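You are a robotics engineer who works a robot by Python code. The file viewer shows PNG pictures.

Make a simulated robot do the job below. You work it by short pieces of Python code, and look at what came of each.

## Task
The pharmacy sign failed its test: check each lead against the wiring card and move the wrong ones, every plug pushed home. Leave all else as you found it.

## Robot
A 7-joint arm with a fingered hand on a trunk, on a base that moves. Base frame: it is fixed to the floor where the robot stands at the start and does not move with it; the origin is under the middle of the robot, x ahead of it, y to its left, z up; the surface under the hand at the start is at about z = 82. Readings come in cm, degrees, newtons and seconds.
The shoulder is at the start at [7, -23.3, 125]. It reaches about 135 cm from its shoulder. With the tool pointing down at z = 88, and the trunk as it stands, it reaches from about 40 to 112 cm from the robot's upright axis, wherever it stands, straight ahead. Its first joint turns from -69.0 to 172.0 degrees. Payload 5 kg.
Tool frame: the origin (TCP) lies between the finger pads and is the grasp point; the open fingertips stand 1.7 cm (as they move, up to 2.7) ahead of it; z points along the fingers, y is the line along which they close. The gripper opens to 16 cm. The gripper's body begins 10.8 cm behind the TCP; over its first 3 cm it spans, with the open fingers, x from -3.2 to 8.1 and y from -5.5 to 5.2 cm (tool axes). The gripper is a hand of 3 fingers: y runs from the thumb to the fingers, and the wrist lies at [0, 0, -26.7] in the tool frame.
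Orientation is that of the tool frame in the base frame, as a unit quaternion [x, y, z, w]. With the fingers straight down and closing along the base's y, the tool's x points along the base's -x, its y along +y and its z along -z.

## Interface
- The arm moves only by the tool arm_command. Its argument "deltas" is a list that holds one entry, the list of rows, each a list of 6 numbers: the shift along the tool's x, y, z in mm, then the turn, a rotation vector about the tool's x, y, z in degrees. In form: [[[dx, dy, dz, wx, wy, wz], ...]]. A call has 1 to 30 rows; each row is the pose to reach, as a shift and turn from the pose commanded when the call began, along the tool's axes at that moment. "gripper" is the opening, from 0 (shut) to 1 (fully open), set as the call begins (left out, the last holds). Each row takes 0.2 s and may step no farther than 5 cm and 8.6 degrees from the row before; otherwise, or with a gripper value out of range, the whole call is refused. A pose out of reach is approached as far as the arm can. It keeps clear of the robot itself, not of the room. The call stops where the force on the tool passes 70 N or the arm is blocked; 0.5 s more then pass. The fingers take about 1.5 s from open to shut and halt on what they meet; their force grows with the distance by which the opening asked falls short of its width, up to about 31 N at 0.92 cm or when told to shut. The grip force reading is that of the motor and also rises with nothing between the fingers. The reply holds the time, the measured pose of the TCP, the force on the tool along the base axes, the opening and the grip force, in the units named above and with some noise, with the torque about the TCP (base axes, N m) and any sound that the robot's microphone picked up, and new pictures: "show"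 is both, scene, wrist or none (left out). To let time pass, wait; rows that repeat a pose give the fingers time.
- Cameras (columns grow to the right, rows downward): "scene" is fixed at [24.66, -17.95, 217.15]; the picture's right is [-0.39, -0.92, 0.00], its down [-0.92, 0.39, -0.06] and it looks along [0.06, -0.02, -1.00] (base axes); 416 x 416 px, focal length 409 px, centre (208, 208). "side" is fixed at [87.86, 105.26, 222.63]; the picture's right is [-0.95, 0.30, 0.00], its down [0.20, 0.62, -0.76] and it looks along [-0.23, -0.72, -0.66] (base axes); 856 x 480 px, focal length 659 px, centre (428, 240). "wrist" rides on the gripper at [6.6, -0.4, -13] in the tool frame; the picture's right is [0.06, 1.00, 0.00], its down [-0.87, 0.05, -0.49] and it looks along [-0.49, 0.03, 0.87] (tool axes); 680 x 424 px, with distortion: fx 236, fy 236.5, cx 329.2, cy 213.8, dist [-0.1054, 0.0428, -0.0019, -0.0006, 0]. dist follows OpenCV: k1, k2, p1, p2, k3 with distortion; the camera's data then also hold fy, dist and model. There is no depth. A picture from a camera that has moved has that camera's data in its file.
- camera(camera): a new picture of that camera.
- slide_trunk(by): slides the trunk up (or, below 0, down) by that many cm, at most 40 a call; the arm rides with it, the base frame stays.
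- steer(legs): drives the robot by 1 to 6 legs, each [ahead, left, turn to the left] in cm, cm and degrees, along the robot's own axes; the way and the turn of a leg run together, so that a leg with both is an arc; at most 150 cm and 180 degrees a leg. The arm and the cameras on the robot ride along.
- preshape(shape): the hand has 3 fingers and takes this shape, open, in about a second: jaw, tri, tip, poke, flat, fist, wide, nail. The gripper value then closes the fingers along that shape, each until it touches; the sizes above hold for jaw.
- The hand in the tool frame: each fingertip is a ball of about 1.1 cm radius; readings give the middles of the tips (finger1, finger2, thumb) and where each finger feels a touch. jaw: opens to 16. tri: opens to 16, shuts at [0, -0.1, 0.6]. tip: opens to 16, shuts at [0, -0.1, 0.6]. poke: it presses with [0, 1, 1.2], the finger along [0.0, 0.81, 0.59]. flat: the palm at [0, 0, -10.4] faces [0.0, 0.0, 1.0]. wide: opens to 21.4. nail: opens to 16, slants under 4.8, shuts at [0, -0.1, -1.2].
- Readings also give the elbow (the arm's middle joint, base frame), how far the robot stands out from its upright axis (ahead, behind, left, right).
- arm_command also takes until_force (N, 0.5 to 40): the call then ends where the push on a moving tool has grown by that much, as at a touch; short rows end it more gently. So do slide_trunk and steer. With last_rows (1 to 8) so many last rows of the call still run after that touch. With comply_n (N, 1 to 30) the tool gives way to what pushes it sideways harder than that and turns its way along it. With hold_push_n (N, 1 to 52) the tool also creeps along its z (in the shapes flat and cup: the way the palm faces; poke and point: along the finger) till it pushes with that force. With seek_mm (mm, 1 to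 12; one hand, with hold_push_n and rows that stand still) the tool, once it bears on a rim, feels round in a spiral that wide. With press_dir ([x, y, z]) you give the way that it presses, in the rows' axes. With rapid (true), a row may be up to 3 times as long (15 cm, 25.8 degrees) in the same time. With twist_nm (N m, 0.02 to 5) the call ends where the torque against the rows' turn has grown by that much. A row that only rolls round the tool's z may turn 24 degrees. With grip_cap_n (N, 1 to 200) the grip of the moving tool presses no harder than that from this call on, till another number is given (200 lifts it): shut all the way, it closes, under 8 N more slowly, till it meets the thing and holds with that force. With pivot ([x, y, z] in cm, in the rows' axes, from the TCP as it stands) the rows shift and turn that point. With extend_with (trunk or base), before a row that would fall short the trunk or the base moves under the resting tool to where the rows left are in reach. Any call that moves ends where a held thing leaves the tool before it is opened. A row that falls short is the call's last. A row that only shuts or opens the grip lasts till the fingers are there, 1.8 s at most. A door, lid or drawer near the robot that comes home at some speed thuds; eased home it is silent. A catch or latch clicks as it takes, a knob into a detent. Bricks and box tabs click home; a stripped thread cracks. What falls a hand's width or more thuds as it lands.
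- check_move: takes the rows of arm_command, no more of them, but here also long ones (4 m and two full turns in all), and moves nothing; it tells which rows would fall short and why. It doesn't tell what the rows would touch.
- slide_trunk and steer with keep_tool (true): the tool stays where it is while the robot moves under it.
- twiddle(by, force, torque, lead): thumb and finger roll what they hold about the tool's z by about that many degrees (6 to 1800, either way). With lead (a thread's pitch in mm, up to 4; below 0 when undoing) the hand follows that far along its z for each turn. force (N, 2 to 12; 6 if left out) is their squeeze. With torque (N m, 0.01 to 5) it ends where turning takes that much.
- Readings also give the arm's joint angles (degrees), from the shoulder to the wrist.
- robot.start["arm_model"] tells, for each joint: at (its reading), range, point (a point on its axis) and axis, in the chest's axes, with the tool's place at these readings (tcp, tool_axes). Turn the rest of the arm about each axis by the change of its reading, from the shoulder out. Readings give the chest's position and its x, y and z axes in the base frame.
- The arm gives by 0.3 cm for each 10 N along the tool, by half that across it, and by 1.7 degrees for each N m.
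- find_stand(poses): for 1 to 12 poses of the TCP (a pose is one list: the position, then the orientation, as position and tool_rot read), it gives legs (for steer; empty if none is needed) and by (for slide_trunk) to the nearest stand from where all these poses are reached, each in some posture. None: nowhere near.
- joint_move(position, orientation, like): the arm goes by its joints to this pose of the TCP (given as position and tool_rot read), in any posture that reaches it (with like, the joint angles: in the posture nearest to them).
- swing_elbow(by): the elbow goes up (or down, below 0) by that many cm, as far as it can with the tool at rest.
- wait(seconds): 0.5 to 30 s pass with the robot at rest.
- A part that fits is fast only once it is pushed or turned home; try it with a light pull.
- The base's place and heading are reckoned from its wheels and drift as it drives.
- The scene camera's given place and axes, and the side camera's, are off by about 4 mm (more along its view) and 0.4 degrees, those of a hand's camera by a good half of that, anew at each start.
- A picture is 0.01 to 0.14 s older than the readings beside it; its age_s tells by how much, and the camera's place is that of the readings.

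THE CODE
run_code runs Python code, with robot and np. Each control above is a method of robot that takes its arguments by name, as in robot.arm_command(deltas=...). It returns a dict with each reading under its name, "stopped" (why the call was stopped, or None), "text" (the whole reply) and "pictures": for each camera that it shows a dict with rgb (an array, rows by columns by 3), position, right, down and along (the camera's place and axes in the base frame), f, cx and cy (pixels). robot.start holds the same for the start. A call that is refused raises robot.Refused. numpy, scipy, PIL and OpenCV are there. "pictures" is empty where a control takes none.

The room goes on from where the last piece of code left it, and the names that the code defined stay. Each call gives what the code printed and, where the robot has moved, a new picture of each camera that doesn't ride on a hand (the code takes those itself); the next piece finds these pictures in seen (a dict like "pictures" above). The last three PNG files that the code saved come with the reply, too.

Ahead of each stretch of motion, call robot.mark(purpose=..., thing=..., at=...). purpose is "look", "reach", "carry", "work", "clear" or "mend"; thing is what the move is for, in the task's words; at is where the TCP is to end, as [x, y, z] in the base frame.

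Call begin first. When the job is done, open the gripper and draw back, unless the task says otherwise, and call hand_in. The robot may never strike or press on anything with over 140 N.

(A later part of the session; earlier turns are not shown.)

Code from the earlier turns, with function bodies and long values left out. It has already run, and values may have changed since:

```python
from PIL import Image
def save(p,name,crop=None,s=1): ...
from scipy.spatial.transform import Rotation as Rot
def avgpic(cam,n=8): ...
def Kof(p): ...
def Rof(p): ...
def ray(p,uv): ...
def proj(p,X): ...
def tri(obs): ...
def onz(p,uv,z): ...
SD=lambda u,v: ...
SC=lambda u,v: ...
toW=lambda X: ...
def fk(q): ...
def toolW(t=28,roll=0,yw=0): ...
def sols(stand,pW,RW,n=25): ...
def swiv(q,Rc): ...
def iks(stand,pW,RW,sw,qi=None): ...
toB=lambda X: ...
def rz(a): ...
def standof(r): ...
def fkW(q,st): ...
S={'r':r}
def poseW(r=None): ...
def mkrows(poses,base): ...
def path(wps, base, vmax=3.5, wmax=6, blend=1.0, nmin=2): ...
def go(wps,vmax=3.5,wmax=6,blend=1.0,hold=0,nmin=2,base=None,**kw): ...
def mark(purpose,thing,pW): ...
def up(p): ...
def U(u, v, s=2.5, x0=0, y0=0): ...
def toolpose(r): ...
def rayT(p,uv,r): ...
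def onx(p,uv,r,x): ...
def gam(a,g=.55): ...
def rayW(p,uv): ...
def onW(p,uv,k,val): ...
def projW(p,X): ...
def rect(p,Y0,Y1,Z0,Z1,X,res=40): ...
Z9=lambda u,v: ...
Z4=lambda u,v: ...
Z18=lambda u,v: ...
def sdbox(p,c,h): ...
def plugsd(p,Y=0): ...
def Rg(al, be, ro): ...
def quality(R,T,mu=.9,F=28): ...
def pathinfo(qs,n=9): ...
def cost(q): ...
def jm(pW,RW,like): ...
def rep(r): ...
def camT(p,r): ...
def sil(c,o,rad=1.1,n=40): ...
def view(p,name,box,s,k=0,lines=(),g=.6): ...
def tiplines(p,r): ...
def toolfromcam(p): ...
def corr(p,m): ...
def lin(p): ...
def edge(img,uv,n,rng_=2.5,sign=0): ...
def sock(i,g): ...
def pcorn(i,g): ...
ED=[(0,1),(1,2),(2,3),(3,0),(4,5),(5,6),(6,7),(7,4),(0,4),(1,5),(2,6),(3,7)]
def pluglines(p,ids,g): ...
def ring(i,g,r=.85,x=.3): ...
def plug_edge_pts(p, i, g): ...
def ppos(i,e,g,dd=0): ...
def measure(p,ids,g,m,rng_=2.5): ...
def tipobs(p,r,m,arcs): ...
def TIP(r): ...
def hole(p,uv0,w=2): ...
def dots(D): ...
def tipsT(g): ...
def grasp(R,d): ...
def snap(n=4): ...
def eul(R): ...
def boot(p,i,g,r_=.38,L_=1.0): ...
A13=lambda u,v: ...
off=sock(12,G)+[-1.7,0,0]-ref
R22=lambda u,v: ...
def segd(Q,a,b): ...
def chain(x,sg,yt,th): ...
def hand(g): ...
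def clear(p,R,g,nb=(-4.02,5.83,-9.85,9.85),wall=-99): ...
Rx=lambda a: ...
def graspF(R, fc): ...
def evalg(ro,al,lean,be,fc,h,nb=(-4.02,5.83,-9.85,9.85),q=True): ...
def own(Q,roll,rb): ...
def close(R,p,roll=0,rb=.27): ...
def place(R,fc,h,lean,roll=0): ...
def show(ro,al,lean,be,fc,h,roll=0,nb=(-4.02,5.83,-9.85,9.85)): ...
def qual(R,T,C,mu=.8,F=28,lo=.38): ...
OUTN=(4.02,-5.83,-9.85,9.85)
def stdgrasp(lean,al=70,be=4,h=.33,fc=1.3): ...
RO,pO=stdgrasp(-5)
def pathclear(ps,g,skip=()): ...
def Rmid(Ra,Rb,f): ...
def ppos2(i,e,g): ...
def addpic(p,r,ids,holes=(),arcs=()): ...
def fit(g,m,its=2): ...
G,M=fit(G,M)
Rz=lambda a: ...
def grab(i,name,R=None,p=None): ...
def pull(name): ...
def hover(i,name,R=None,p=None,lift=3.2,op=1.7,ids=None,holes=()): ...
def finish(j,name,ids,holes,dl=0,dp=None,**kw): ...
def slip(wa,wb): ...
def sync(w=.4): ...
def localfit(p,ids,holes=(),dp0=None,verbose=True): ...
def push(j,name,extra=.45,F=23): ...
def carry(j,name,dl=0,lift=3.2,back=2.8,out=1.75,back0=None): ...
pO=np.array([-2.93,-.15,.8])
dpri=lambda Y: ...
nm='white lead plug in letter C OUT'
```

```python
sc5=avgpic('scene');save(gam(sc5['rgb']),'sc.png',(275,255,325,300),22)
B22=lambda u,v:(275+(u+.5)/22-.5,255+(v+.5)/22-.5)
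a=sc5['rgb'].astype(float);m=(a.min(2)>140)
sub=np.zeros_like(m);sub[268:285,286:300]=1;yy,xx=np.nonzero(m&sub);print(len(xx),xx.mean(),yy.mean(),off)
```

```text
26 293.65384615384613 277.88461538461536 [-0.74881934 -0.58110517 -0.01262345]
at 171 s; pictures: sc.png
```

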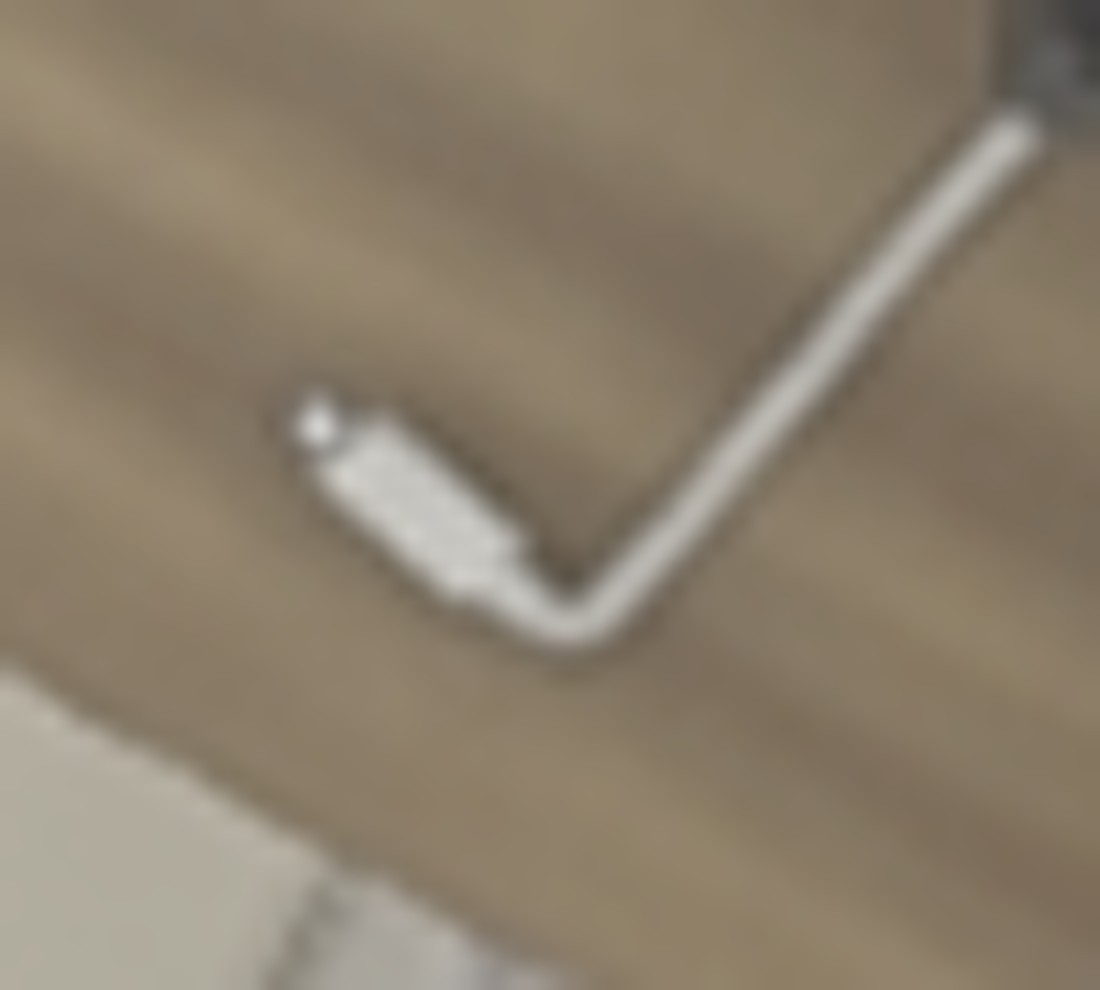

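```python
pf=onW(sc5,B22(352,447),2,83.2)+off*[1,1,0];pr=onW(sc5,B22(490,572),2,83.2)+off*[1,1,0]
d=pf-pr;yw=np.degrees(np.arctan2(d[1],d[0]));print(pf,pr,np.linalg.norm(d),yw)
mid=(pf+pr)/2;Op=mid+Rz(yw)@[1.7,0,0];Op[2]=82.9
RT_=Rg(86,4,180);pT=place(RT_,1.42,.62,0,0)[0];print(pT);show(180,86,0,4,1.42,.62,0,OUTN)
sync();c,Rc=S['cmd'];Rp=Rz(yw)@RT_;tg=Op+Rz(yw)@pT
wps=[(c+[-.3,0,2.8],Rc),(c+[-4,0,5],Rmid(Rc,Rp,.12)),(tg+[3,0,6],Rmid(Rc,Rp,.9)),(tg+[0,0,2.2],Rp)]
ps=[S['cmd']]+path(wps,S['cmd'],3,7,2);rows=np.round(mkrows(ps,S['cmd']),3).tolist()
print(len(ps),pathclear(ps[3:],2.2,skip=(11,13)).min(0).round(2),robot.check_move(deltas=[rows])['text'])
nm='white lead plug lying on the table';mark('reach',nm,wps[-1][0])
r=rep(robot.arm_command(deltas=[rows],gripper=2.0/16));S['cmd']=None if r['stopped'] else ps[-1]
wt=snap(8);sync();qt=corr(wt,M)
def freelines(q,O_,R_,col=(255,0,0)):
    C=np.array([[-x,a*.6,b*.6] for x in (.3,3.1) for a,b in((1,1),(-1,1),(-1,-1),(1,-1))])@R_.T+O_;uv=projW(q,C)
    t=np.linspace(0,2*np.pi,20);out=[(uv[list(e)],col) for e in ED]
    for x,rr in ((.6,.26),(-4.1,.27)): out.append((projW(q,np.c_[np.full(20,x),rr*np.cos(t),rr*np.sin(t)]@R_.T+O_),(0,255,255)))
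    return out
view(wt,'a.png',(250,120,400,240),8,2,freelines(qt,Op,Rz(yw)))
save(gam(up(wt),.7),'w.png',s=2)
```

```text
[-22.01800027 -53.12730074  83.2       ] [-22.64923205 -55.77534516  83.2       ] 2.7222404075703506 76.59224809344232
[-2.83900729 -0.09252999  1.16866023]
180 86 0 4 1.42 0.62 0 | [3.82 0.39 0.07 0.56] [0.35 0.56 0.49] d [-1.29  1.68  0.42] z [0.49 0.69 0.67] [ 8. 40. 11.  5.  1.  6.]
   act-cmd [-0.13 -0.15  0.  ] [-0.1  0.1 -0.2]
18 [ 2.52  3.08  3.45  3.54 13.15] every row is in reach
fingertips at the last pose, as now bent (base frame): [[-3.2, -38.0, 85.5], [-0.7, -36.5, 85.7], [-0.7, -39.6, 85.8]]
t 176.6 stop None p [-22.25 -55.66  86.13] al/be/ro [ 86.   72.7 171.9] F [ 0.4 -0.   1.1] M [ 0.    0.   -0.04] open 2.04 grip 0.1 elb [-57. -62. 148.] q [91, 48, -128, 92, -51, 3, -66] tips [[1.47, 2.06, 0.56], [-1.55, 2.04, 0.56], [-0.04, -2.18, 0.45]]
   act-cmd [ 0.06 -0.02 -0.06] [-0.1 -0.4  0.1]
at 177 s; pictures: scene, side, a.png, w.png
```

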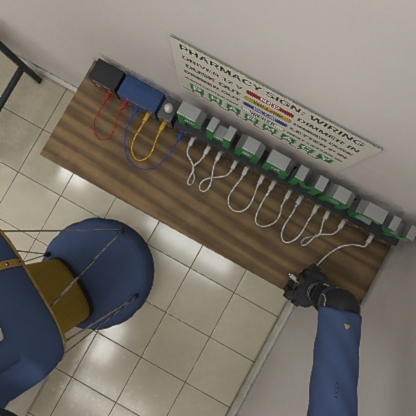

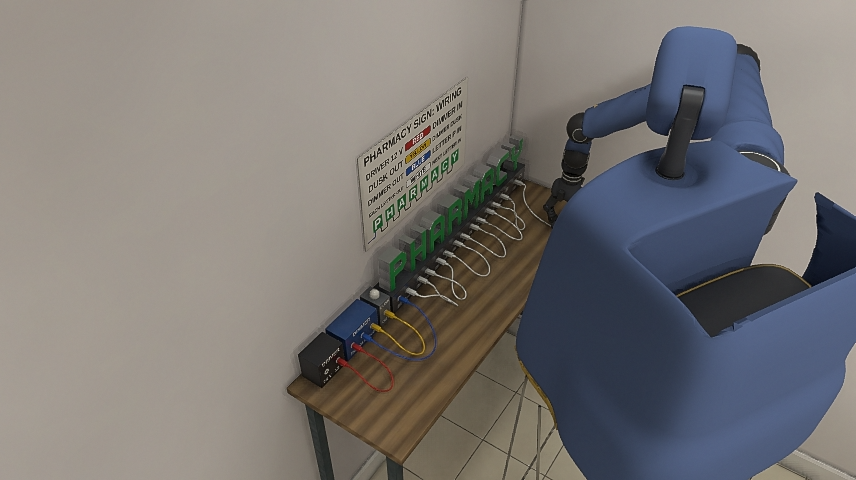

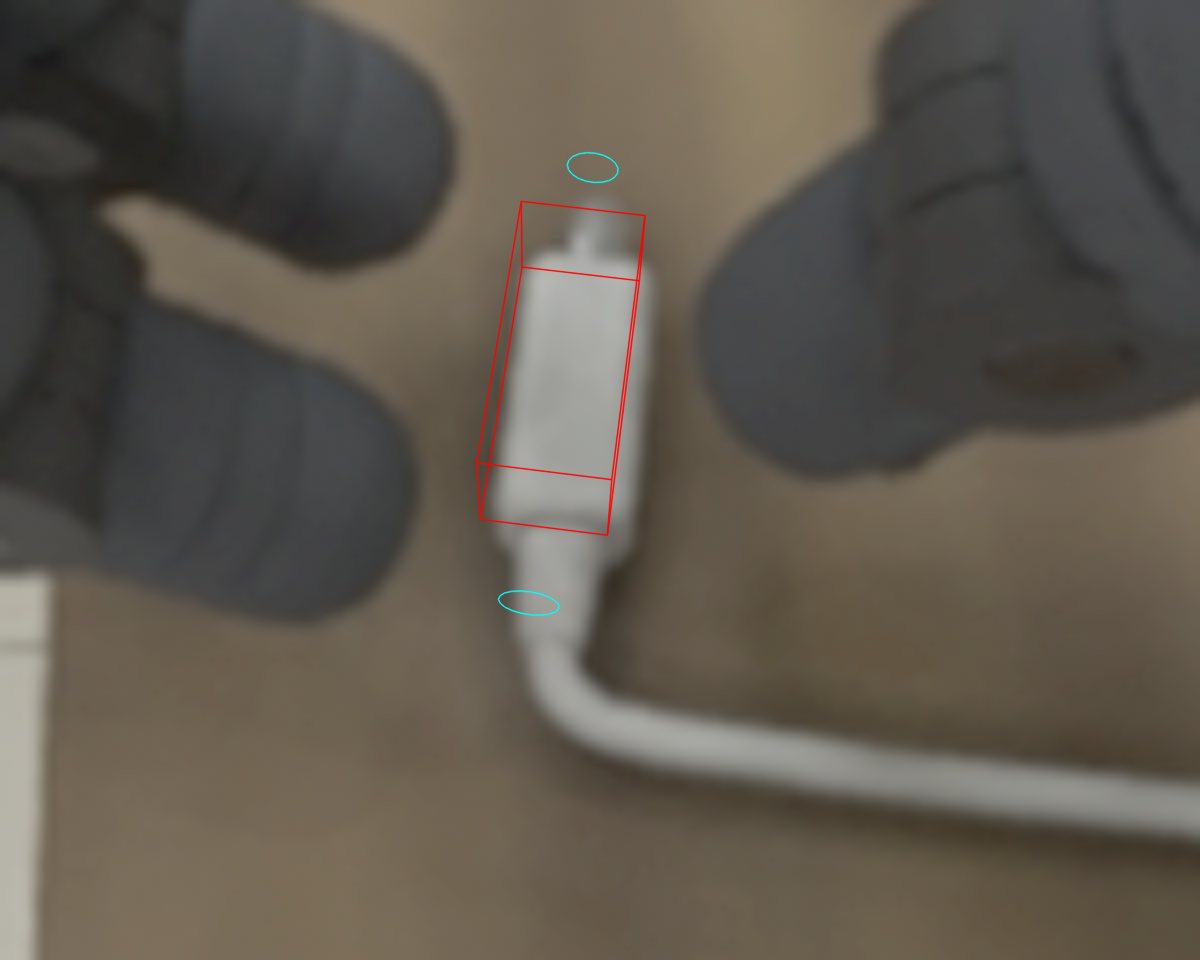

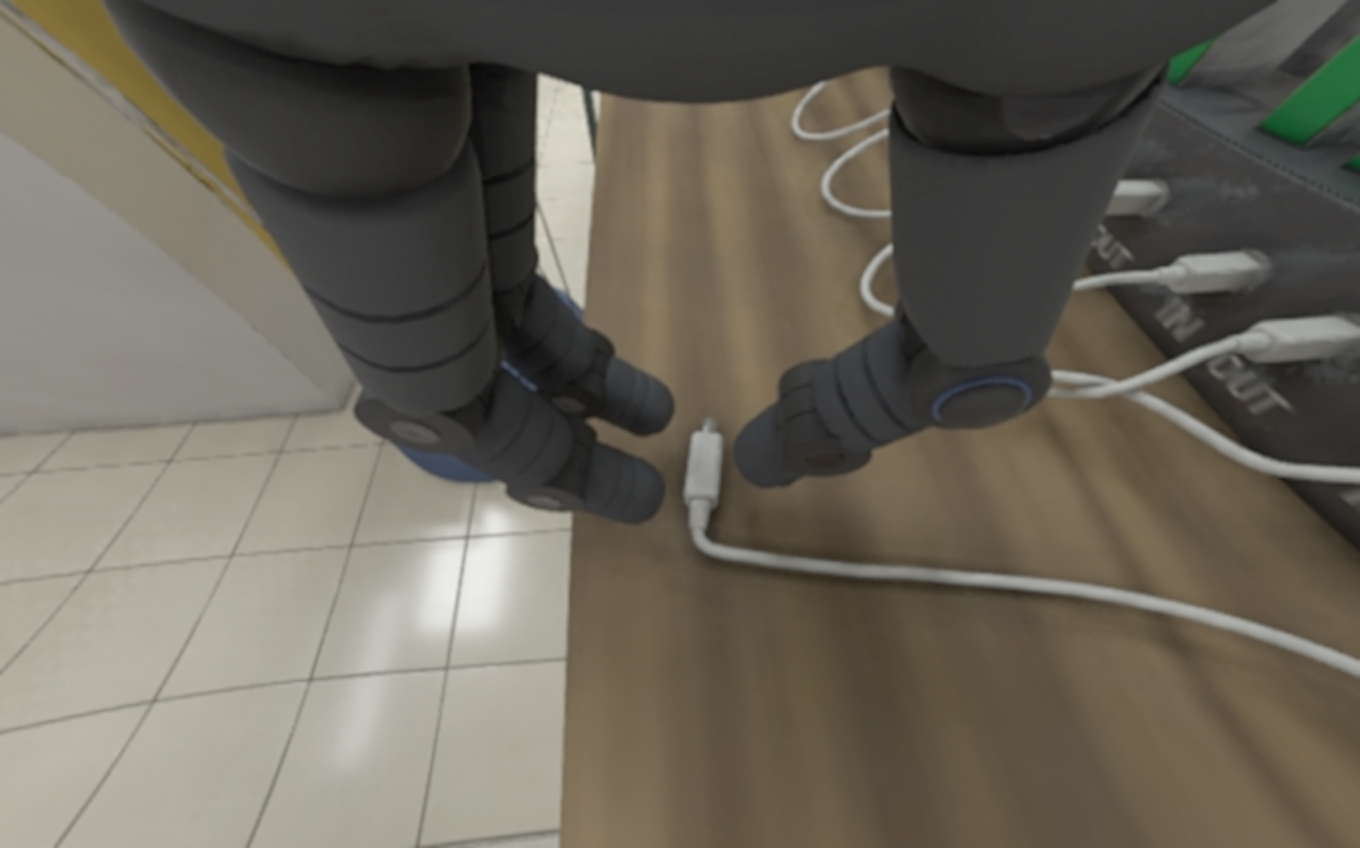

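```python
A8=lambda u,v:(399-((u+.5)/8-.5),239-((v+.5)/8-.5))
pf=onW(qt,A8(591,257),2,83.45);pr=onW(qt,A8(564,510),2,83.45);d=pf-pr;yw=np.degrees(np.arctan2(d[1],d[0]));print(pf,pr,np.linalg.norm(d),yw)
pin=onW(qt,A8(597,205),2,82.9);bt=onW(qt,A8(553,640),2,83.1);print(np.degrees(np.arctan2(*(pin-bt)[1::-1])),np.linalg.norm(pin-bt))
yw=(yw+np.degrees(np.arctan2(*(pin-bt)[1::-1])))/2
Op=(pf+pr)/2+Rz(yw)@[1.7,0,0];Op[2]=82.88
view(wt,'a.png',(250,120,400,240),8,2,freelines(qt,Op,Rz(yw)))
RT_=Rg(87,6,180);pT=place(RT_,1.33,.58,0,0)[0];print(pT);show(180,87,0,6,1.33,.58,0,OUTN)
Rp=Rz(yw)@RT_;tg=Op+Rz(yw)@pT;print(tg)
mark('reach',nm,tg)
r=go([(tg+[0,0,.9],Rp),(tg+[0,0,-.3],Rp)],vmax=.5,until_force=2.5)
w=snap(4);print(S['act'][0].round(2));view(w,'b.png',(250,120,400,240),8,2,freelines(corr(w,M),Op,Rz(yw)))
```

```text
[-21.98626387 -53.61877682  83.45      ] [-22.51621508 -56.18202197  83.45      ] 2.617455631757996 78.31867731590454
78.64774157119949 4.6449869723834505
[-2.68259806 -0.1021671   1.12924624]
180 87 0 6 1.33 0.58 0 | [3.78 0.31 0.02 0.6 ] [0.42 0.52 0.49] d [-1.2   1.77  0.62] z [0.47 0.63 0.63] [10. 43.  9.  6.  2.  8.]
[-22.34731009 -55.88361224  84.00924624]
t 178.7 stop stopped in row 7: the force on the tool changed by as much as was asked; the commanded pose now lies on the row's line, as far along as the tool got p [-22.35 -55.87  84.09] al/be/ro [  87.    85.6 -178.6] F [-0.6 -0.4  0.3] M [-0.02  0.04  0.  ] open 1.94 grip 0.0 elb [-56. -62. 146.] q [87, 47, -125, 90, -52, 1, -71] tips [[1.48, 2.07, 0.74], [-1.55, 2.04, 0.56], [-0.04, -2.18, 0.45]]
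   > touch: [[2.08, 1.86, 1.8], -, -]
   > stopped in row 7: the force on the tool changed by as much as was asked; the commanded pose now lies on the row's line, as far along as the tool got
[-22.39 -55.73  84.09]
at 179 s; pictures: scene, side, a.png, b.png
```

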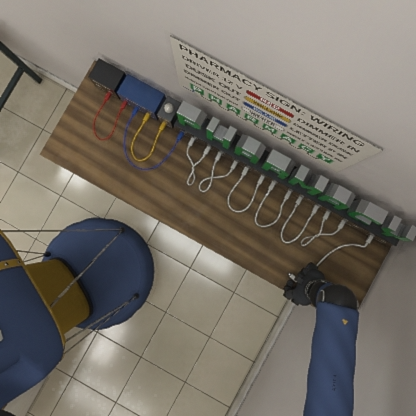

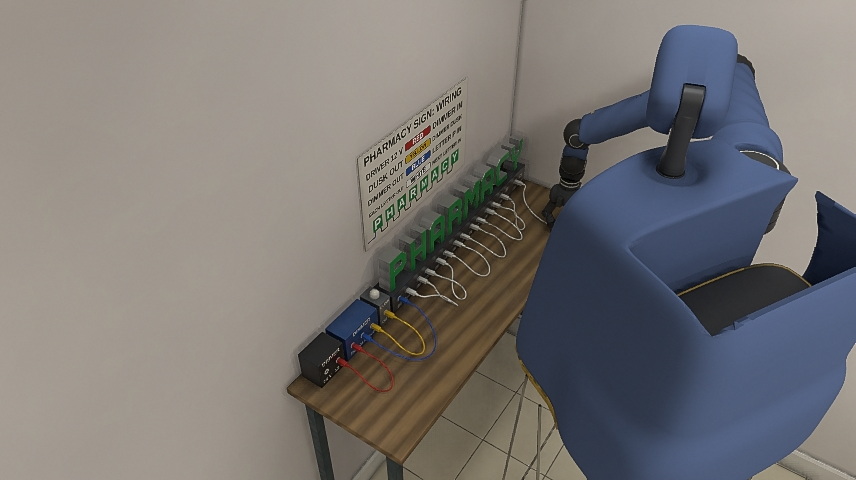

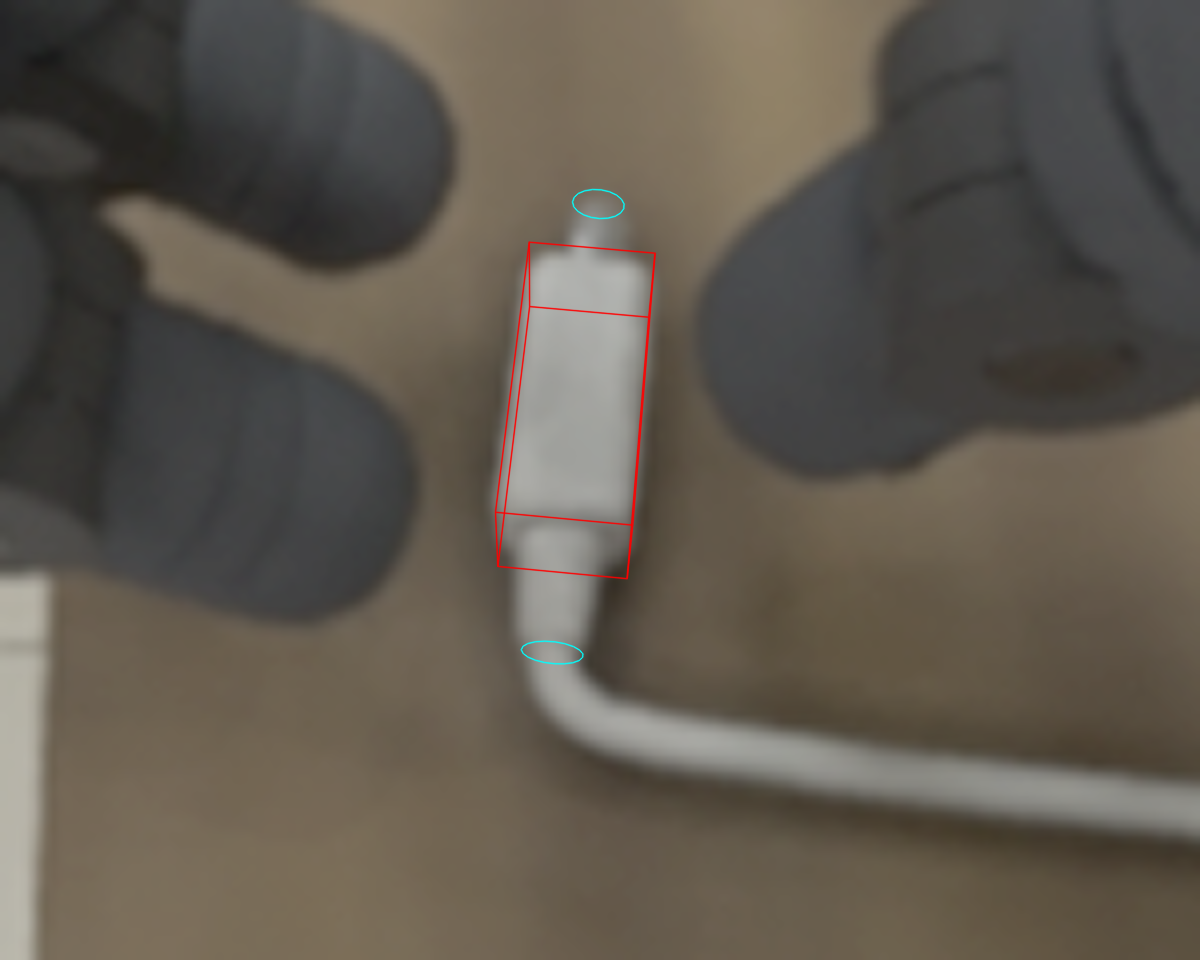

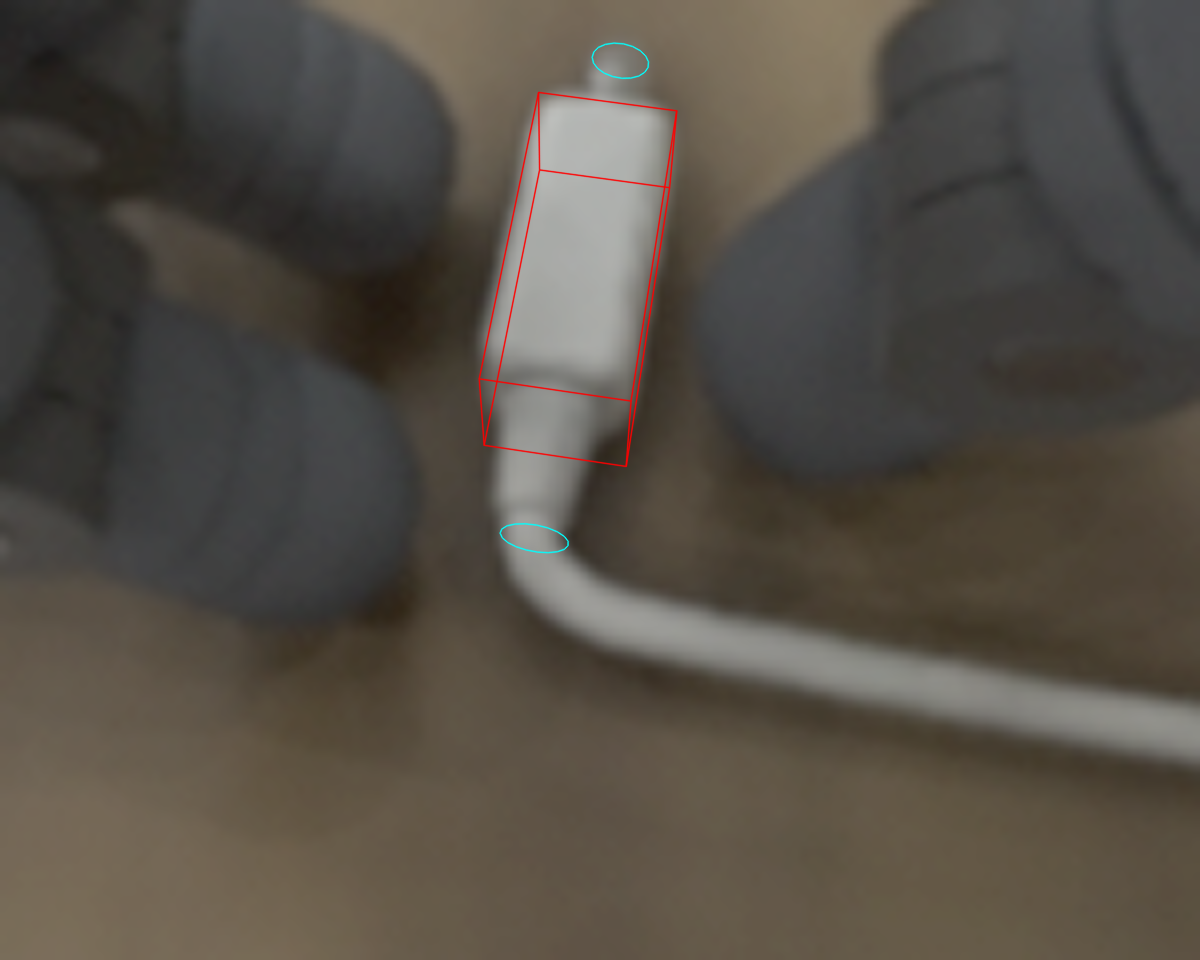

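```python
import inspect
print(list(S.keys()))
print(Op,yw,pT)
w=robot.camera(camera='wrist')
print(w.keys())
```

```text
['r', 'cmd', 'p', 'act', 'dp', 'wg', 'rel', 'ins', 'col', 'dy']
[-21.91182582 -53.23462679  82.88      ] 78.48320944355201 [-2.68259806 -0.1021671   1.12924624]
dict_keys(['stopped', 'text', 'taken', 'pictures'])
at 179 s; pictures: none, as the robot has not moved
```

```python
w=snap(6);q=corr(w,M)
print(S['act'][0], S['r']['text'])
view(w,'a.png',(250,120,420,260),6,2,freelines(q,Op,Rz(yw)))
view(w,'b.png',(0,0,680,424),2,2)
sc=robot.camera(camera='side')['pictures']['side']
Image.fromarray(sc['rgb']).save('c.png')
```

```text
[-22.39043655 -55.72882735  84.09125944] time: 178.7
position: [-1.53, -38.66, 84.09]
tool_rot: [-0.281, 0.959, 0.008, 0.025]
contact_force: [-0.7, 0.2, 0.3]
moment: [0.02, 0.04, 0.0]
opening: 1.94
grip_force: 0.0
shape: tip
fingertips: [[1.48, 2.07, 0.74], [-1.55, 2.04, 0.56], [-0.04, -2.18, 0.45]]
touch: [[2.08, 1.86, 1.8], -, -]
joint angles: [87.4, 47.2, -124.7, 89.9, -52.5, 0.6, -70.9]
elbow: [-27.38, -15.66, 146.12]
joints allow a turn about the tool's z of: [250.0, -110.0]
trunk travel left (down, up): [-89.0, 5.0]
robot x, y, heading: [26.47, 41.03, -80.7]
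stands out: [81.9, 28.0, 28.0, 73.1]
chest position: [26.02, 40.34, 150.09]
chest axes: [[0.1582, -0.9874, -0.0045], [0.9874, 0.1582, 0.0049], [-0.0041, -0.0052, 1.0]]
stopped in row 7: the force on the tool changed by as much as was asked; the commanded pose now lies on the row's line, as far along as the tool got
at 179 s; pictures: a.png, b.png, c.png
```

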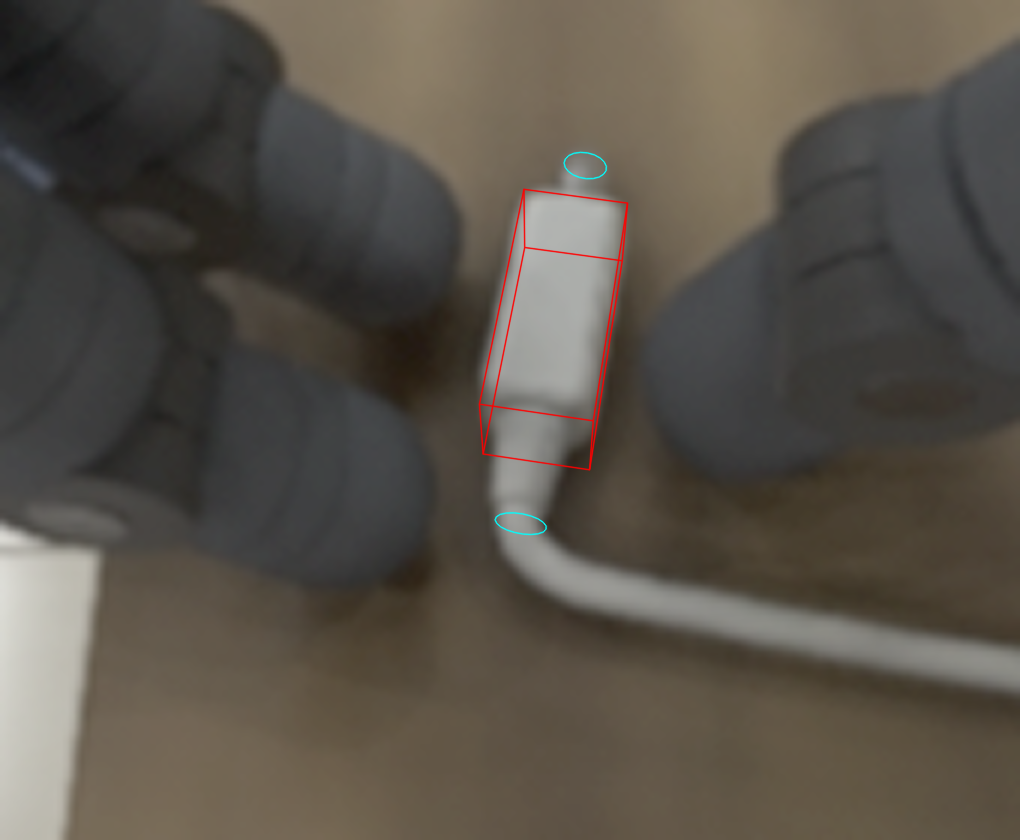

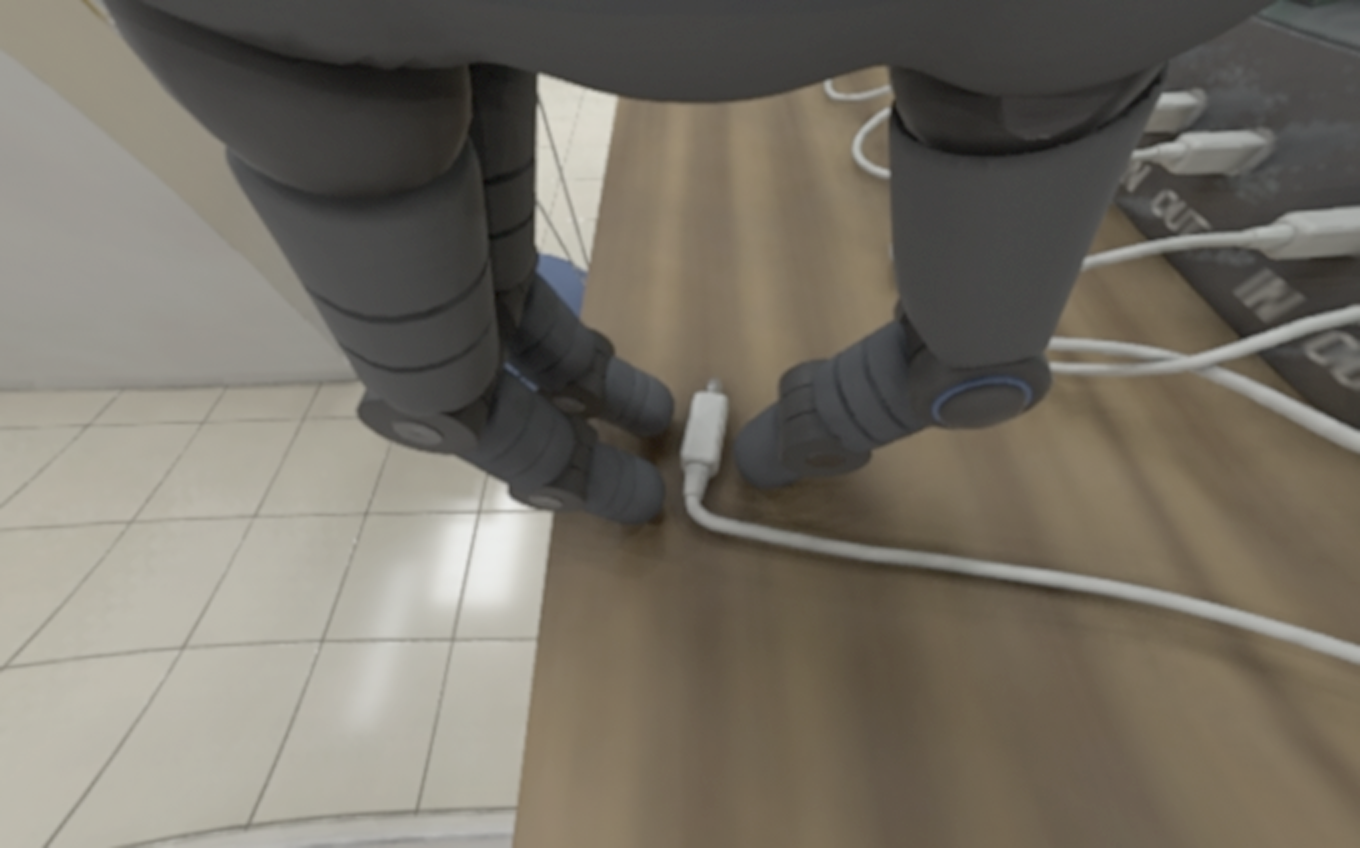

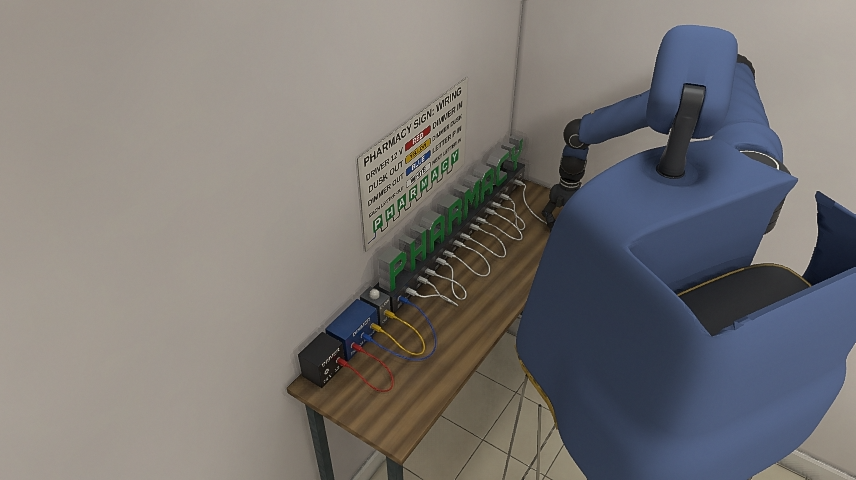

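```python
a,Ra=S['act']
T=np.array(S['r']['fingertips'])
print((T@Ra.T+a).round(2))
print(((T@Ra.T+a-Op)@Rz(yw)).round(2))
print('touch',np.array([2.08,1.86,1.8])@Ra.T+a)
print((Rz(-yw)@Ra).round(3))
print(RO.round(3),pO)
for g in (1.94,1.2): 
    Pn,rad=hand(g);print(g,Pn.shape)
print(robot.start['text'])
```

```text
[[-24.59 -56.96  83.28]
 [-24.27 -53.96  83.61]
 [-20.21 -55.88  83.64]]
[[-4.19  1.88  0.4 ]
 [-1.18  2.16  0.73]
 [-2.25 -2.19  0.76]]
touch [-24.43558805 -57.52232994  82.18686877]
[[-0.993 -0.103  0.051]
 [-0.103  0.995  0.005]
 [-0.051  0.    -0.999]]
[[-0.937 -0.07   0.341]
 [-0.035  0.994  0.106]
 [-0.346  0.087 -0.934]] [-2.93 -0.15  0.8 ]
1.94 (83, 3)
1.2 (83, 3)
time: 0.0
position: [46.53, -30.62, 144.03]
tool_rot: [0.0, 1.0, 0.002, 0.0]
contact_force: [0.1, -0.5, 0.7]
moment: [0.0, 0.0, 0.02]
opening: 15.99
grip_force: 0.1
shape: jaw
fingertips: [[1.52, 8.99, 0.66], [-1.5, 9.07, 0.7], [0.03, -9.18, 0.52]]
joint angles: [3.1, 146.9, 35.6, 116.2, -83.6, 65.4, 48.7]
elbow: [7.52, -51.97, 173.51]
trunk travel left (down, up): [-64.0, 30.0]
robot x, y, heading: [0.3, -0.04, 0.1]
stands out: [52.7, 28.0, 28.0, 62.5]
chest position: [0.18, -0.51, 124.91]
chest axes: [[1.0, 0.0, -0.0018], [0.0, 1.0, 0.004], [0.0018, -0.004, 1.0]]
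at 179 s; pictures: none, as the robot has not moved
```

```python
sync()
c,Rc=S['cmd']
piv=c+Rc@np.array([1.5,2.05,.6])
Qp=Rz(yw)@Rot.from_euler('xy',[2.5,1.0],degrees=True).as_matrix()@Rz(-yw)
Rn=Qp@Rc;cn=piv+Qp@(c-piv)
Tn=np.array([[1.5,2.05,.6],[-1.5,2.05,.6],[0,-2.18,.5]])
print('before',((Tn@Rc.T+c-Op)@Rz(yw)).round(2));print('after',((Tn@Rn.T+cn-Op)@Rz(yw)).round(2))
print((Rz(-yw)@Rn).round(3))
# clearance at the socket with this grasp
relp=Rz(-yw)@(cn-Op);Rr=Rz(-yw)@Rn
for lean in (0,-2,-4):
    Q=Rot.from_euler('y',lean,degrees=True).as_matrix()
    print(lean,pathclear([(sock(13,G)+Q@relp,Q@Rr),(sock(13,G)+Q@relp+[-1.75,0,0],Q@Rr)],1.2,skip=(13,)).round(2))
```

```text
before [[-4.21  1.86  0.54]
 [-1.23  2.17  0.69]
 [-2.29 -2.19  0.71]]
after [[-4.21  1.86  0.54]
 [-1.23  2.16  0.65]
 [-2.29 -2.2   0.5 ]]
[[-0.994 -0.102  0.034]
 [-0.101  0.994  0.049]
 [-0.039  0.045 -0.998]]
0 [[3.65 0.25 0.13 0.74 7.32]
 [3.65 2.   0.14 0.58 7.32]]
-2 [[3.57 0.28 0.1  0.64 7.32]
 [3.57 2.03 0.11 0.55 7.32]]
-4 [[3.49 0.3  0.07 0.55 7.32]
 [3.49 2.05 0.08 0.52 7.32]]
at 179 s; pictures: none, as the robot has not moved
```

```python
nm='white lead of Y IN, loose plug'
print('std',pathclear([(sock(13,G)+pO,RO)],1.2,skip=(13,)).round(2))
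mark('reach',nm,cn)
r=go([(cn,Rn)],vmax=.5,wmax=1.5,nmin=2,hold_push_n=3)
print(r['text'].split('\n')[8])
mark('work',nm,cn)
r=rep(robot.arm_command(deltas=[[[0]*6]],gripper=0,grip_cap_n=20))
print([l for l in r['text'].split('\n') if l.startswith('touch')])
w=snap(6);S['wg']=w;q=corr(w,M)
a,Ra=S['act'];print(a.round(2),((np.array(r['fingertips'])@Ra.T+a-Op)@Rz(yw)).round(2))
view(w,'a.png',(250,120,420,260),6,2,freelines(q,Op,Rz(yw)))
view(w,'b.png',(250,120,420,260),6,2)
```

```text
std [[3.24 0.52 0.46 0.43 6.67]]
t 179.8 stop None p [-22.19 -55.93  83.92] al/be/ro [  86.8  125.9 -138.3] F [ 0.4 -0.2  3.7] M [-0.06 -0.12  0.  ] open 2.08 grip 0.0 elb [-55. -61. 146.] q [87, 46, -125, 88, -55, 2, -70] tips [[1.44, 1.94, 0.58], [-1.55, 2.04, 0.56], [-0.02, -2.12, 0.43]]
   > touch: [-, -, [0.69, -2.39, 1.8]]
fingertips: [[1.44, 1.94, 0.58], [-1.55, 2.04, 0.56], [-0.02, -2.12, 0.43]]
t 180.9 stop None p [-22.16 -55.96  83.94] al/be/ro [  86.7  128.7 -135.6] F [0.9 1.  4.5] M [0.01 0.01 0.01] open 0.39 grip 19.8 elb [-55. -61. 146.] q [87, 46, -125, 88, -55, 2, -70] tips [[1.48, 0.97, 0.61], [-1.45, 1.32, 0.61], [0.04, -1.39, 0.49]]
   > mean force: [0.4, -0.96, 4.65]
   > touch: [[1.3, 0.42, 1.21], [-1.41, 0.46, 0.77], [-0.04, -0.69, 0.92]]
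['touch: [[1.3, 0.42, 1.21], [-1.41, 0.46, 0.77], [-0.04, -0.69, 0.92]]']
[-22.12 -55.68  84.01] [[-3.99  0.56  0.51]
 [-1.11  1.21  0.64]
 [-2.32 -1.65  0.59]]
at 181 s; pictures: scene, side, a.png, b.png
```

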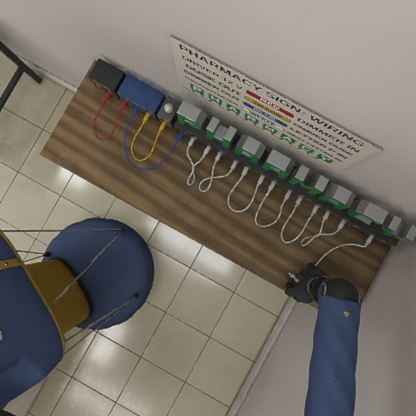

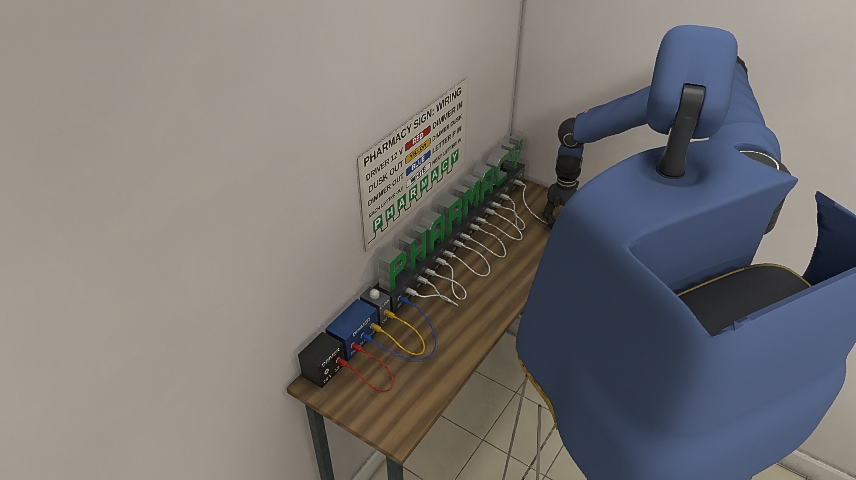

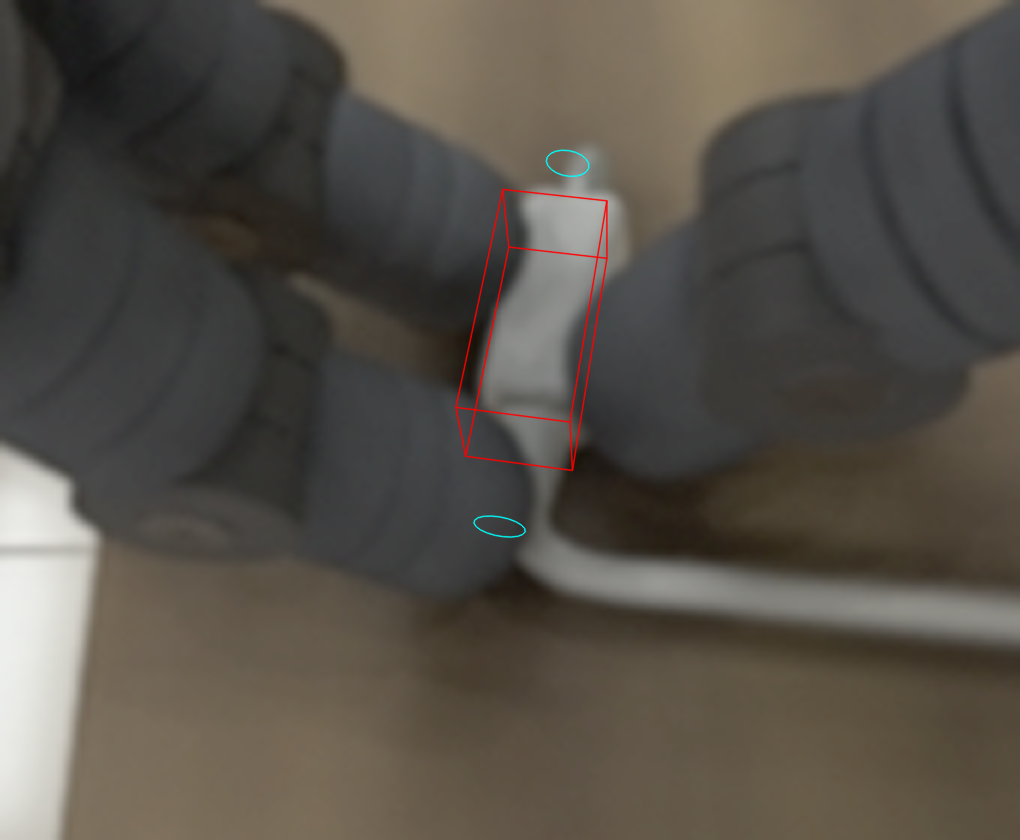

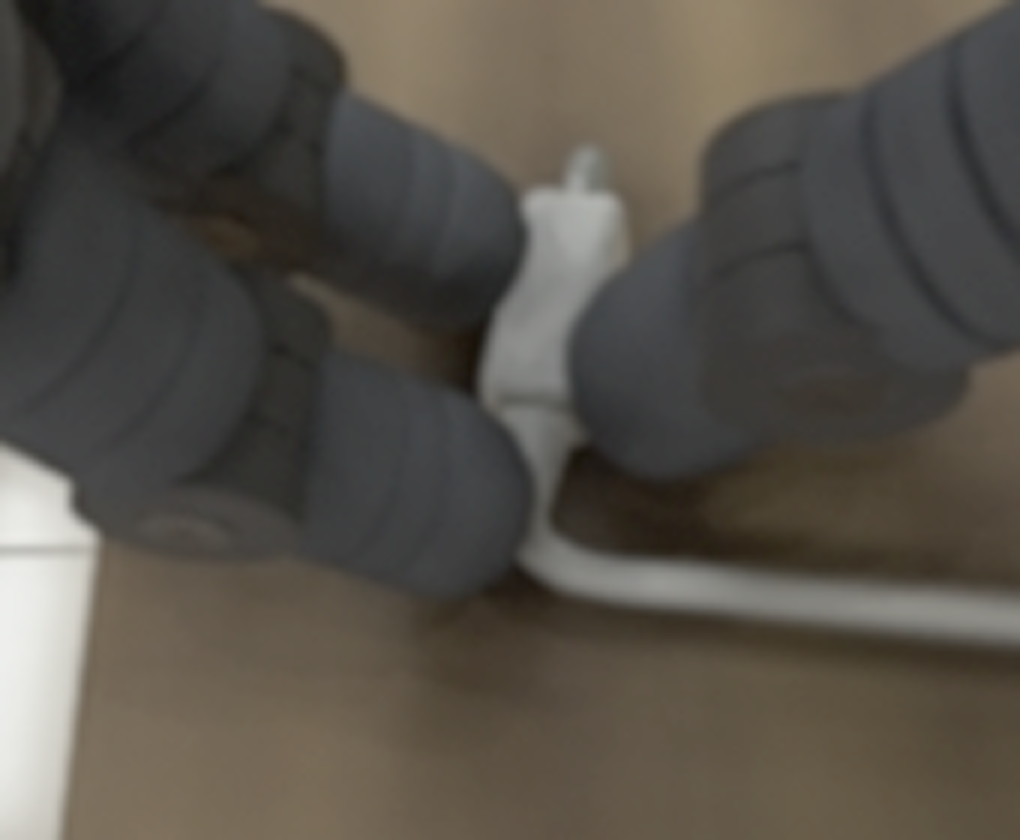

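```python
Op2=Op+Rz(yw)@np.array([.05,-.24,0])
view(w,'a.png',(280,130,380,230),9,2,freelines(q,Op2,Rz(yw)))
a,Ra=S['act']
S['rel']=(Rz(-yw)@(a-Op2),Rz(-yw)@Ra);print(S['rel'][0].round(2),S['rel'][1].round(3))
rel,Rr=S['rel']
Ry=lambda d:Rot.from_euler('y',d,degrees=True).as_matrix()
for ro in (0,3,6):
  for lean in (0,-3):
    Q=Ry(lean)@Rx(ro)
    print(ro,lean,pathclear([(sock(13,G)+Q@rel,Q@Rr),(sock(13,G)+Q@rel+[-1.75,0,0],Q@Rr)],.5,skip=(13,)).round(2).tolist())
print(pathclear([(sock(13,G)+pO,RO)],.5,skip=(13,)).round(2))
S['cmd']=None;sync();c,Rc=S['cmd']
Q=Ry(-1)@Rx(3);S['dp']=np.array([-.09,.06,.14]);tg=sock(13,G)+S['dp']+Q@rel;Rt=Q@Rr
wps=[(c+[0,0,2.4],Rc),(c+[2,-1,5.5],Rmid(Rc,Rt,.12)),(tg+[-6,.3,3],Rmid(Rc,Rt,.9)),(tg+[-3,0,1.4],Rt),(tg+[-2,0,0],Rt)]
ps=path(wps,S['cmd'],1.9,6,2.5);print(len(ps));print(np.array([p for p,_ in ps]).round(1));print(pathclear(ps,.5,skip=(13,)).round(1))
print(robot.check_move(deltas=[np.round(mkrows(ps,S['cmd']),3).tolist()])['text'])
```

```text
[-2.49 -0.04  1.13] [[-0.994 -0.103  0.036]
 [-0.102  0.994  0.046]
 [-0.041  0.042 -0.998]]
0 0 [[3.71, 0.18, 0.37, 0.96, 7.42], [3.71, 1.93, 0.37, 0.82, 7.42]]
0 -3 [[3.58, 0.21, 0.32, 0.81, 7.42], [3.58, 1.96, 0.33, 0.77, 7.42]]
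3 0 [[3.63, 0.18, 0.52, 1.1, 6.92], [3.63, 1.93, 0.52, 0.96, 6.92]]
3 -3 [[3.51, 0.22, 0.48, 0.96, 6.92], [3.51, 1.97, 0.48, 0.92, 6.92]]
6 0 [[3.55, 0.18, 0.66, 1.24, 5.48], [3.55, 1.93, 0.66, 1.1, 5.48]]
6 -3 [[3.43, 0.22, 0.61, 1.11, 5.48], [3.43, 1.97, 0.62, 1.06, 5.48]]
[[3.21 0.49 0.68 0.64 6.67]]
21
[[-22.1 -55.7  84.8]
 [-22.1 -55.7  85.8]
 [-21.7 -55.9  86.8]
 [-21.1 -56.2  87.9]
 [-20.2 -56.7  88.9]
 [-19.2 -57.2  89.4]
 [-18.  -57.7  89.6]
 [-16.9 -58.3  89.7]
 [-15.7 -58.9  89.8]
 [-14.4 -59.4  89.9]
 [-13.2 -60.   90. ]
 [-11.9 -60.6  90.1]
 [-10.7 -61.2  90.2]
 [ -9.5 -61.8  90.4]
 [ -8.4 -62.3  90.5]
 [ -7.3 -62.8  90.5]
 [ -6.1 -63.1  90.2]
 [ -4.9 -63.3  89.6]
 [ -3.9 -63.4  89. ]
 [ -3.2 -63.4  88.3]
 [ -2.7 -63.4  87.6]]
[[ 0.9 16.5 13.7 12.6 13.4]
 [ 1.9 16.4 13.9 12.8 13.4]
 [ 3.  16.2 13.8 12.7 13.2]
 [ 4.1 15.8 13.5 12.5 12.8]
 [ 5.1 15.3 13.2 12.2 12.4]
 [ 5.6 14.5 12.6 11.7 12. ]
 [ 5.8 13.7 11.9 11.1 11.5]
 [ 5.9 12.9 11.3 10.6 11.2]
 [ 6.  12.1 10.9 10.1 10.8]
 [ 6.1 11.4 10.4  9.5 10.5]
 [ 6.2 10.6  9.8  8.9 10.3]
 [ 6.3  9.6  9.1  8.1  9.9]
 [ 6.4  8.7  8.3  7.3  9.3]
 [ 6.5  7.9  7.2  6.2  8.6]
 [ 6.6  7.2  6.1  5.2  8.1]
 [ 6.6  6.4  5.1  4.4  7.6]
 [ 6.3  5.5  3.9  3.4  7.2]
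 [ 5.8  4.6  2.8  2.6  7.1]
 [ 5.1  3.5  1.9  2.   7. ]
 [ 4.4  2.8  1.2  1.5  7. ]
 [ 3.7  2.3  0.6  1.   7. ]]
every row is in reach
fingertips at the last pose, as now bent (base frame): [[4.3, -56.9, 86.9], [6.6, -58.8, 87.0], [3.7, -59.5, 87.0]]
at 182 s; pictures: scene, side, a.png
```

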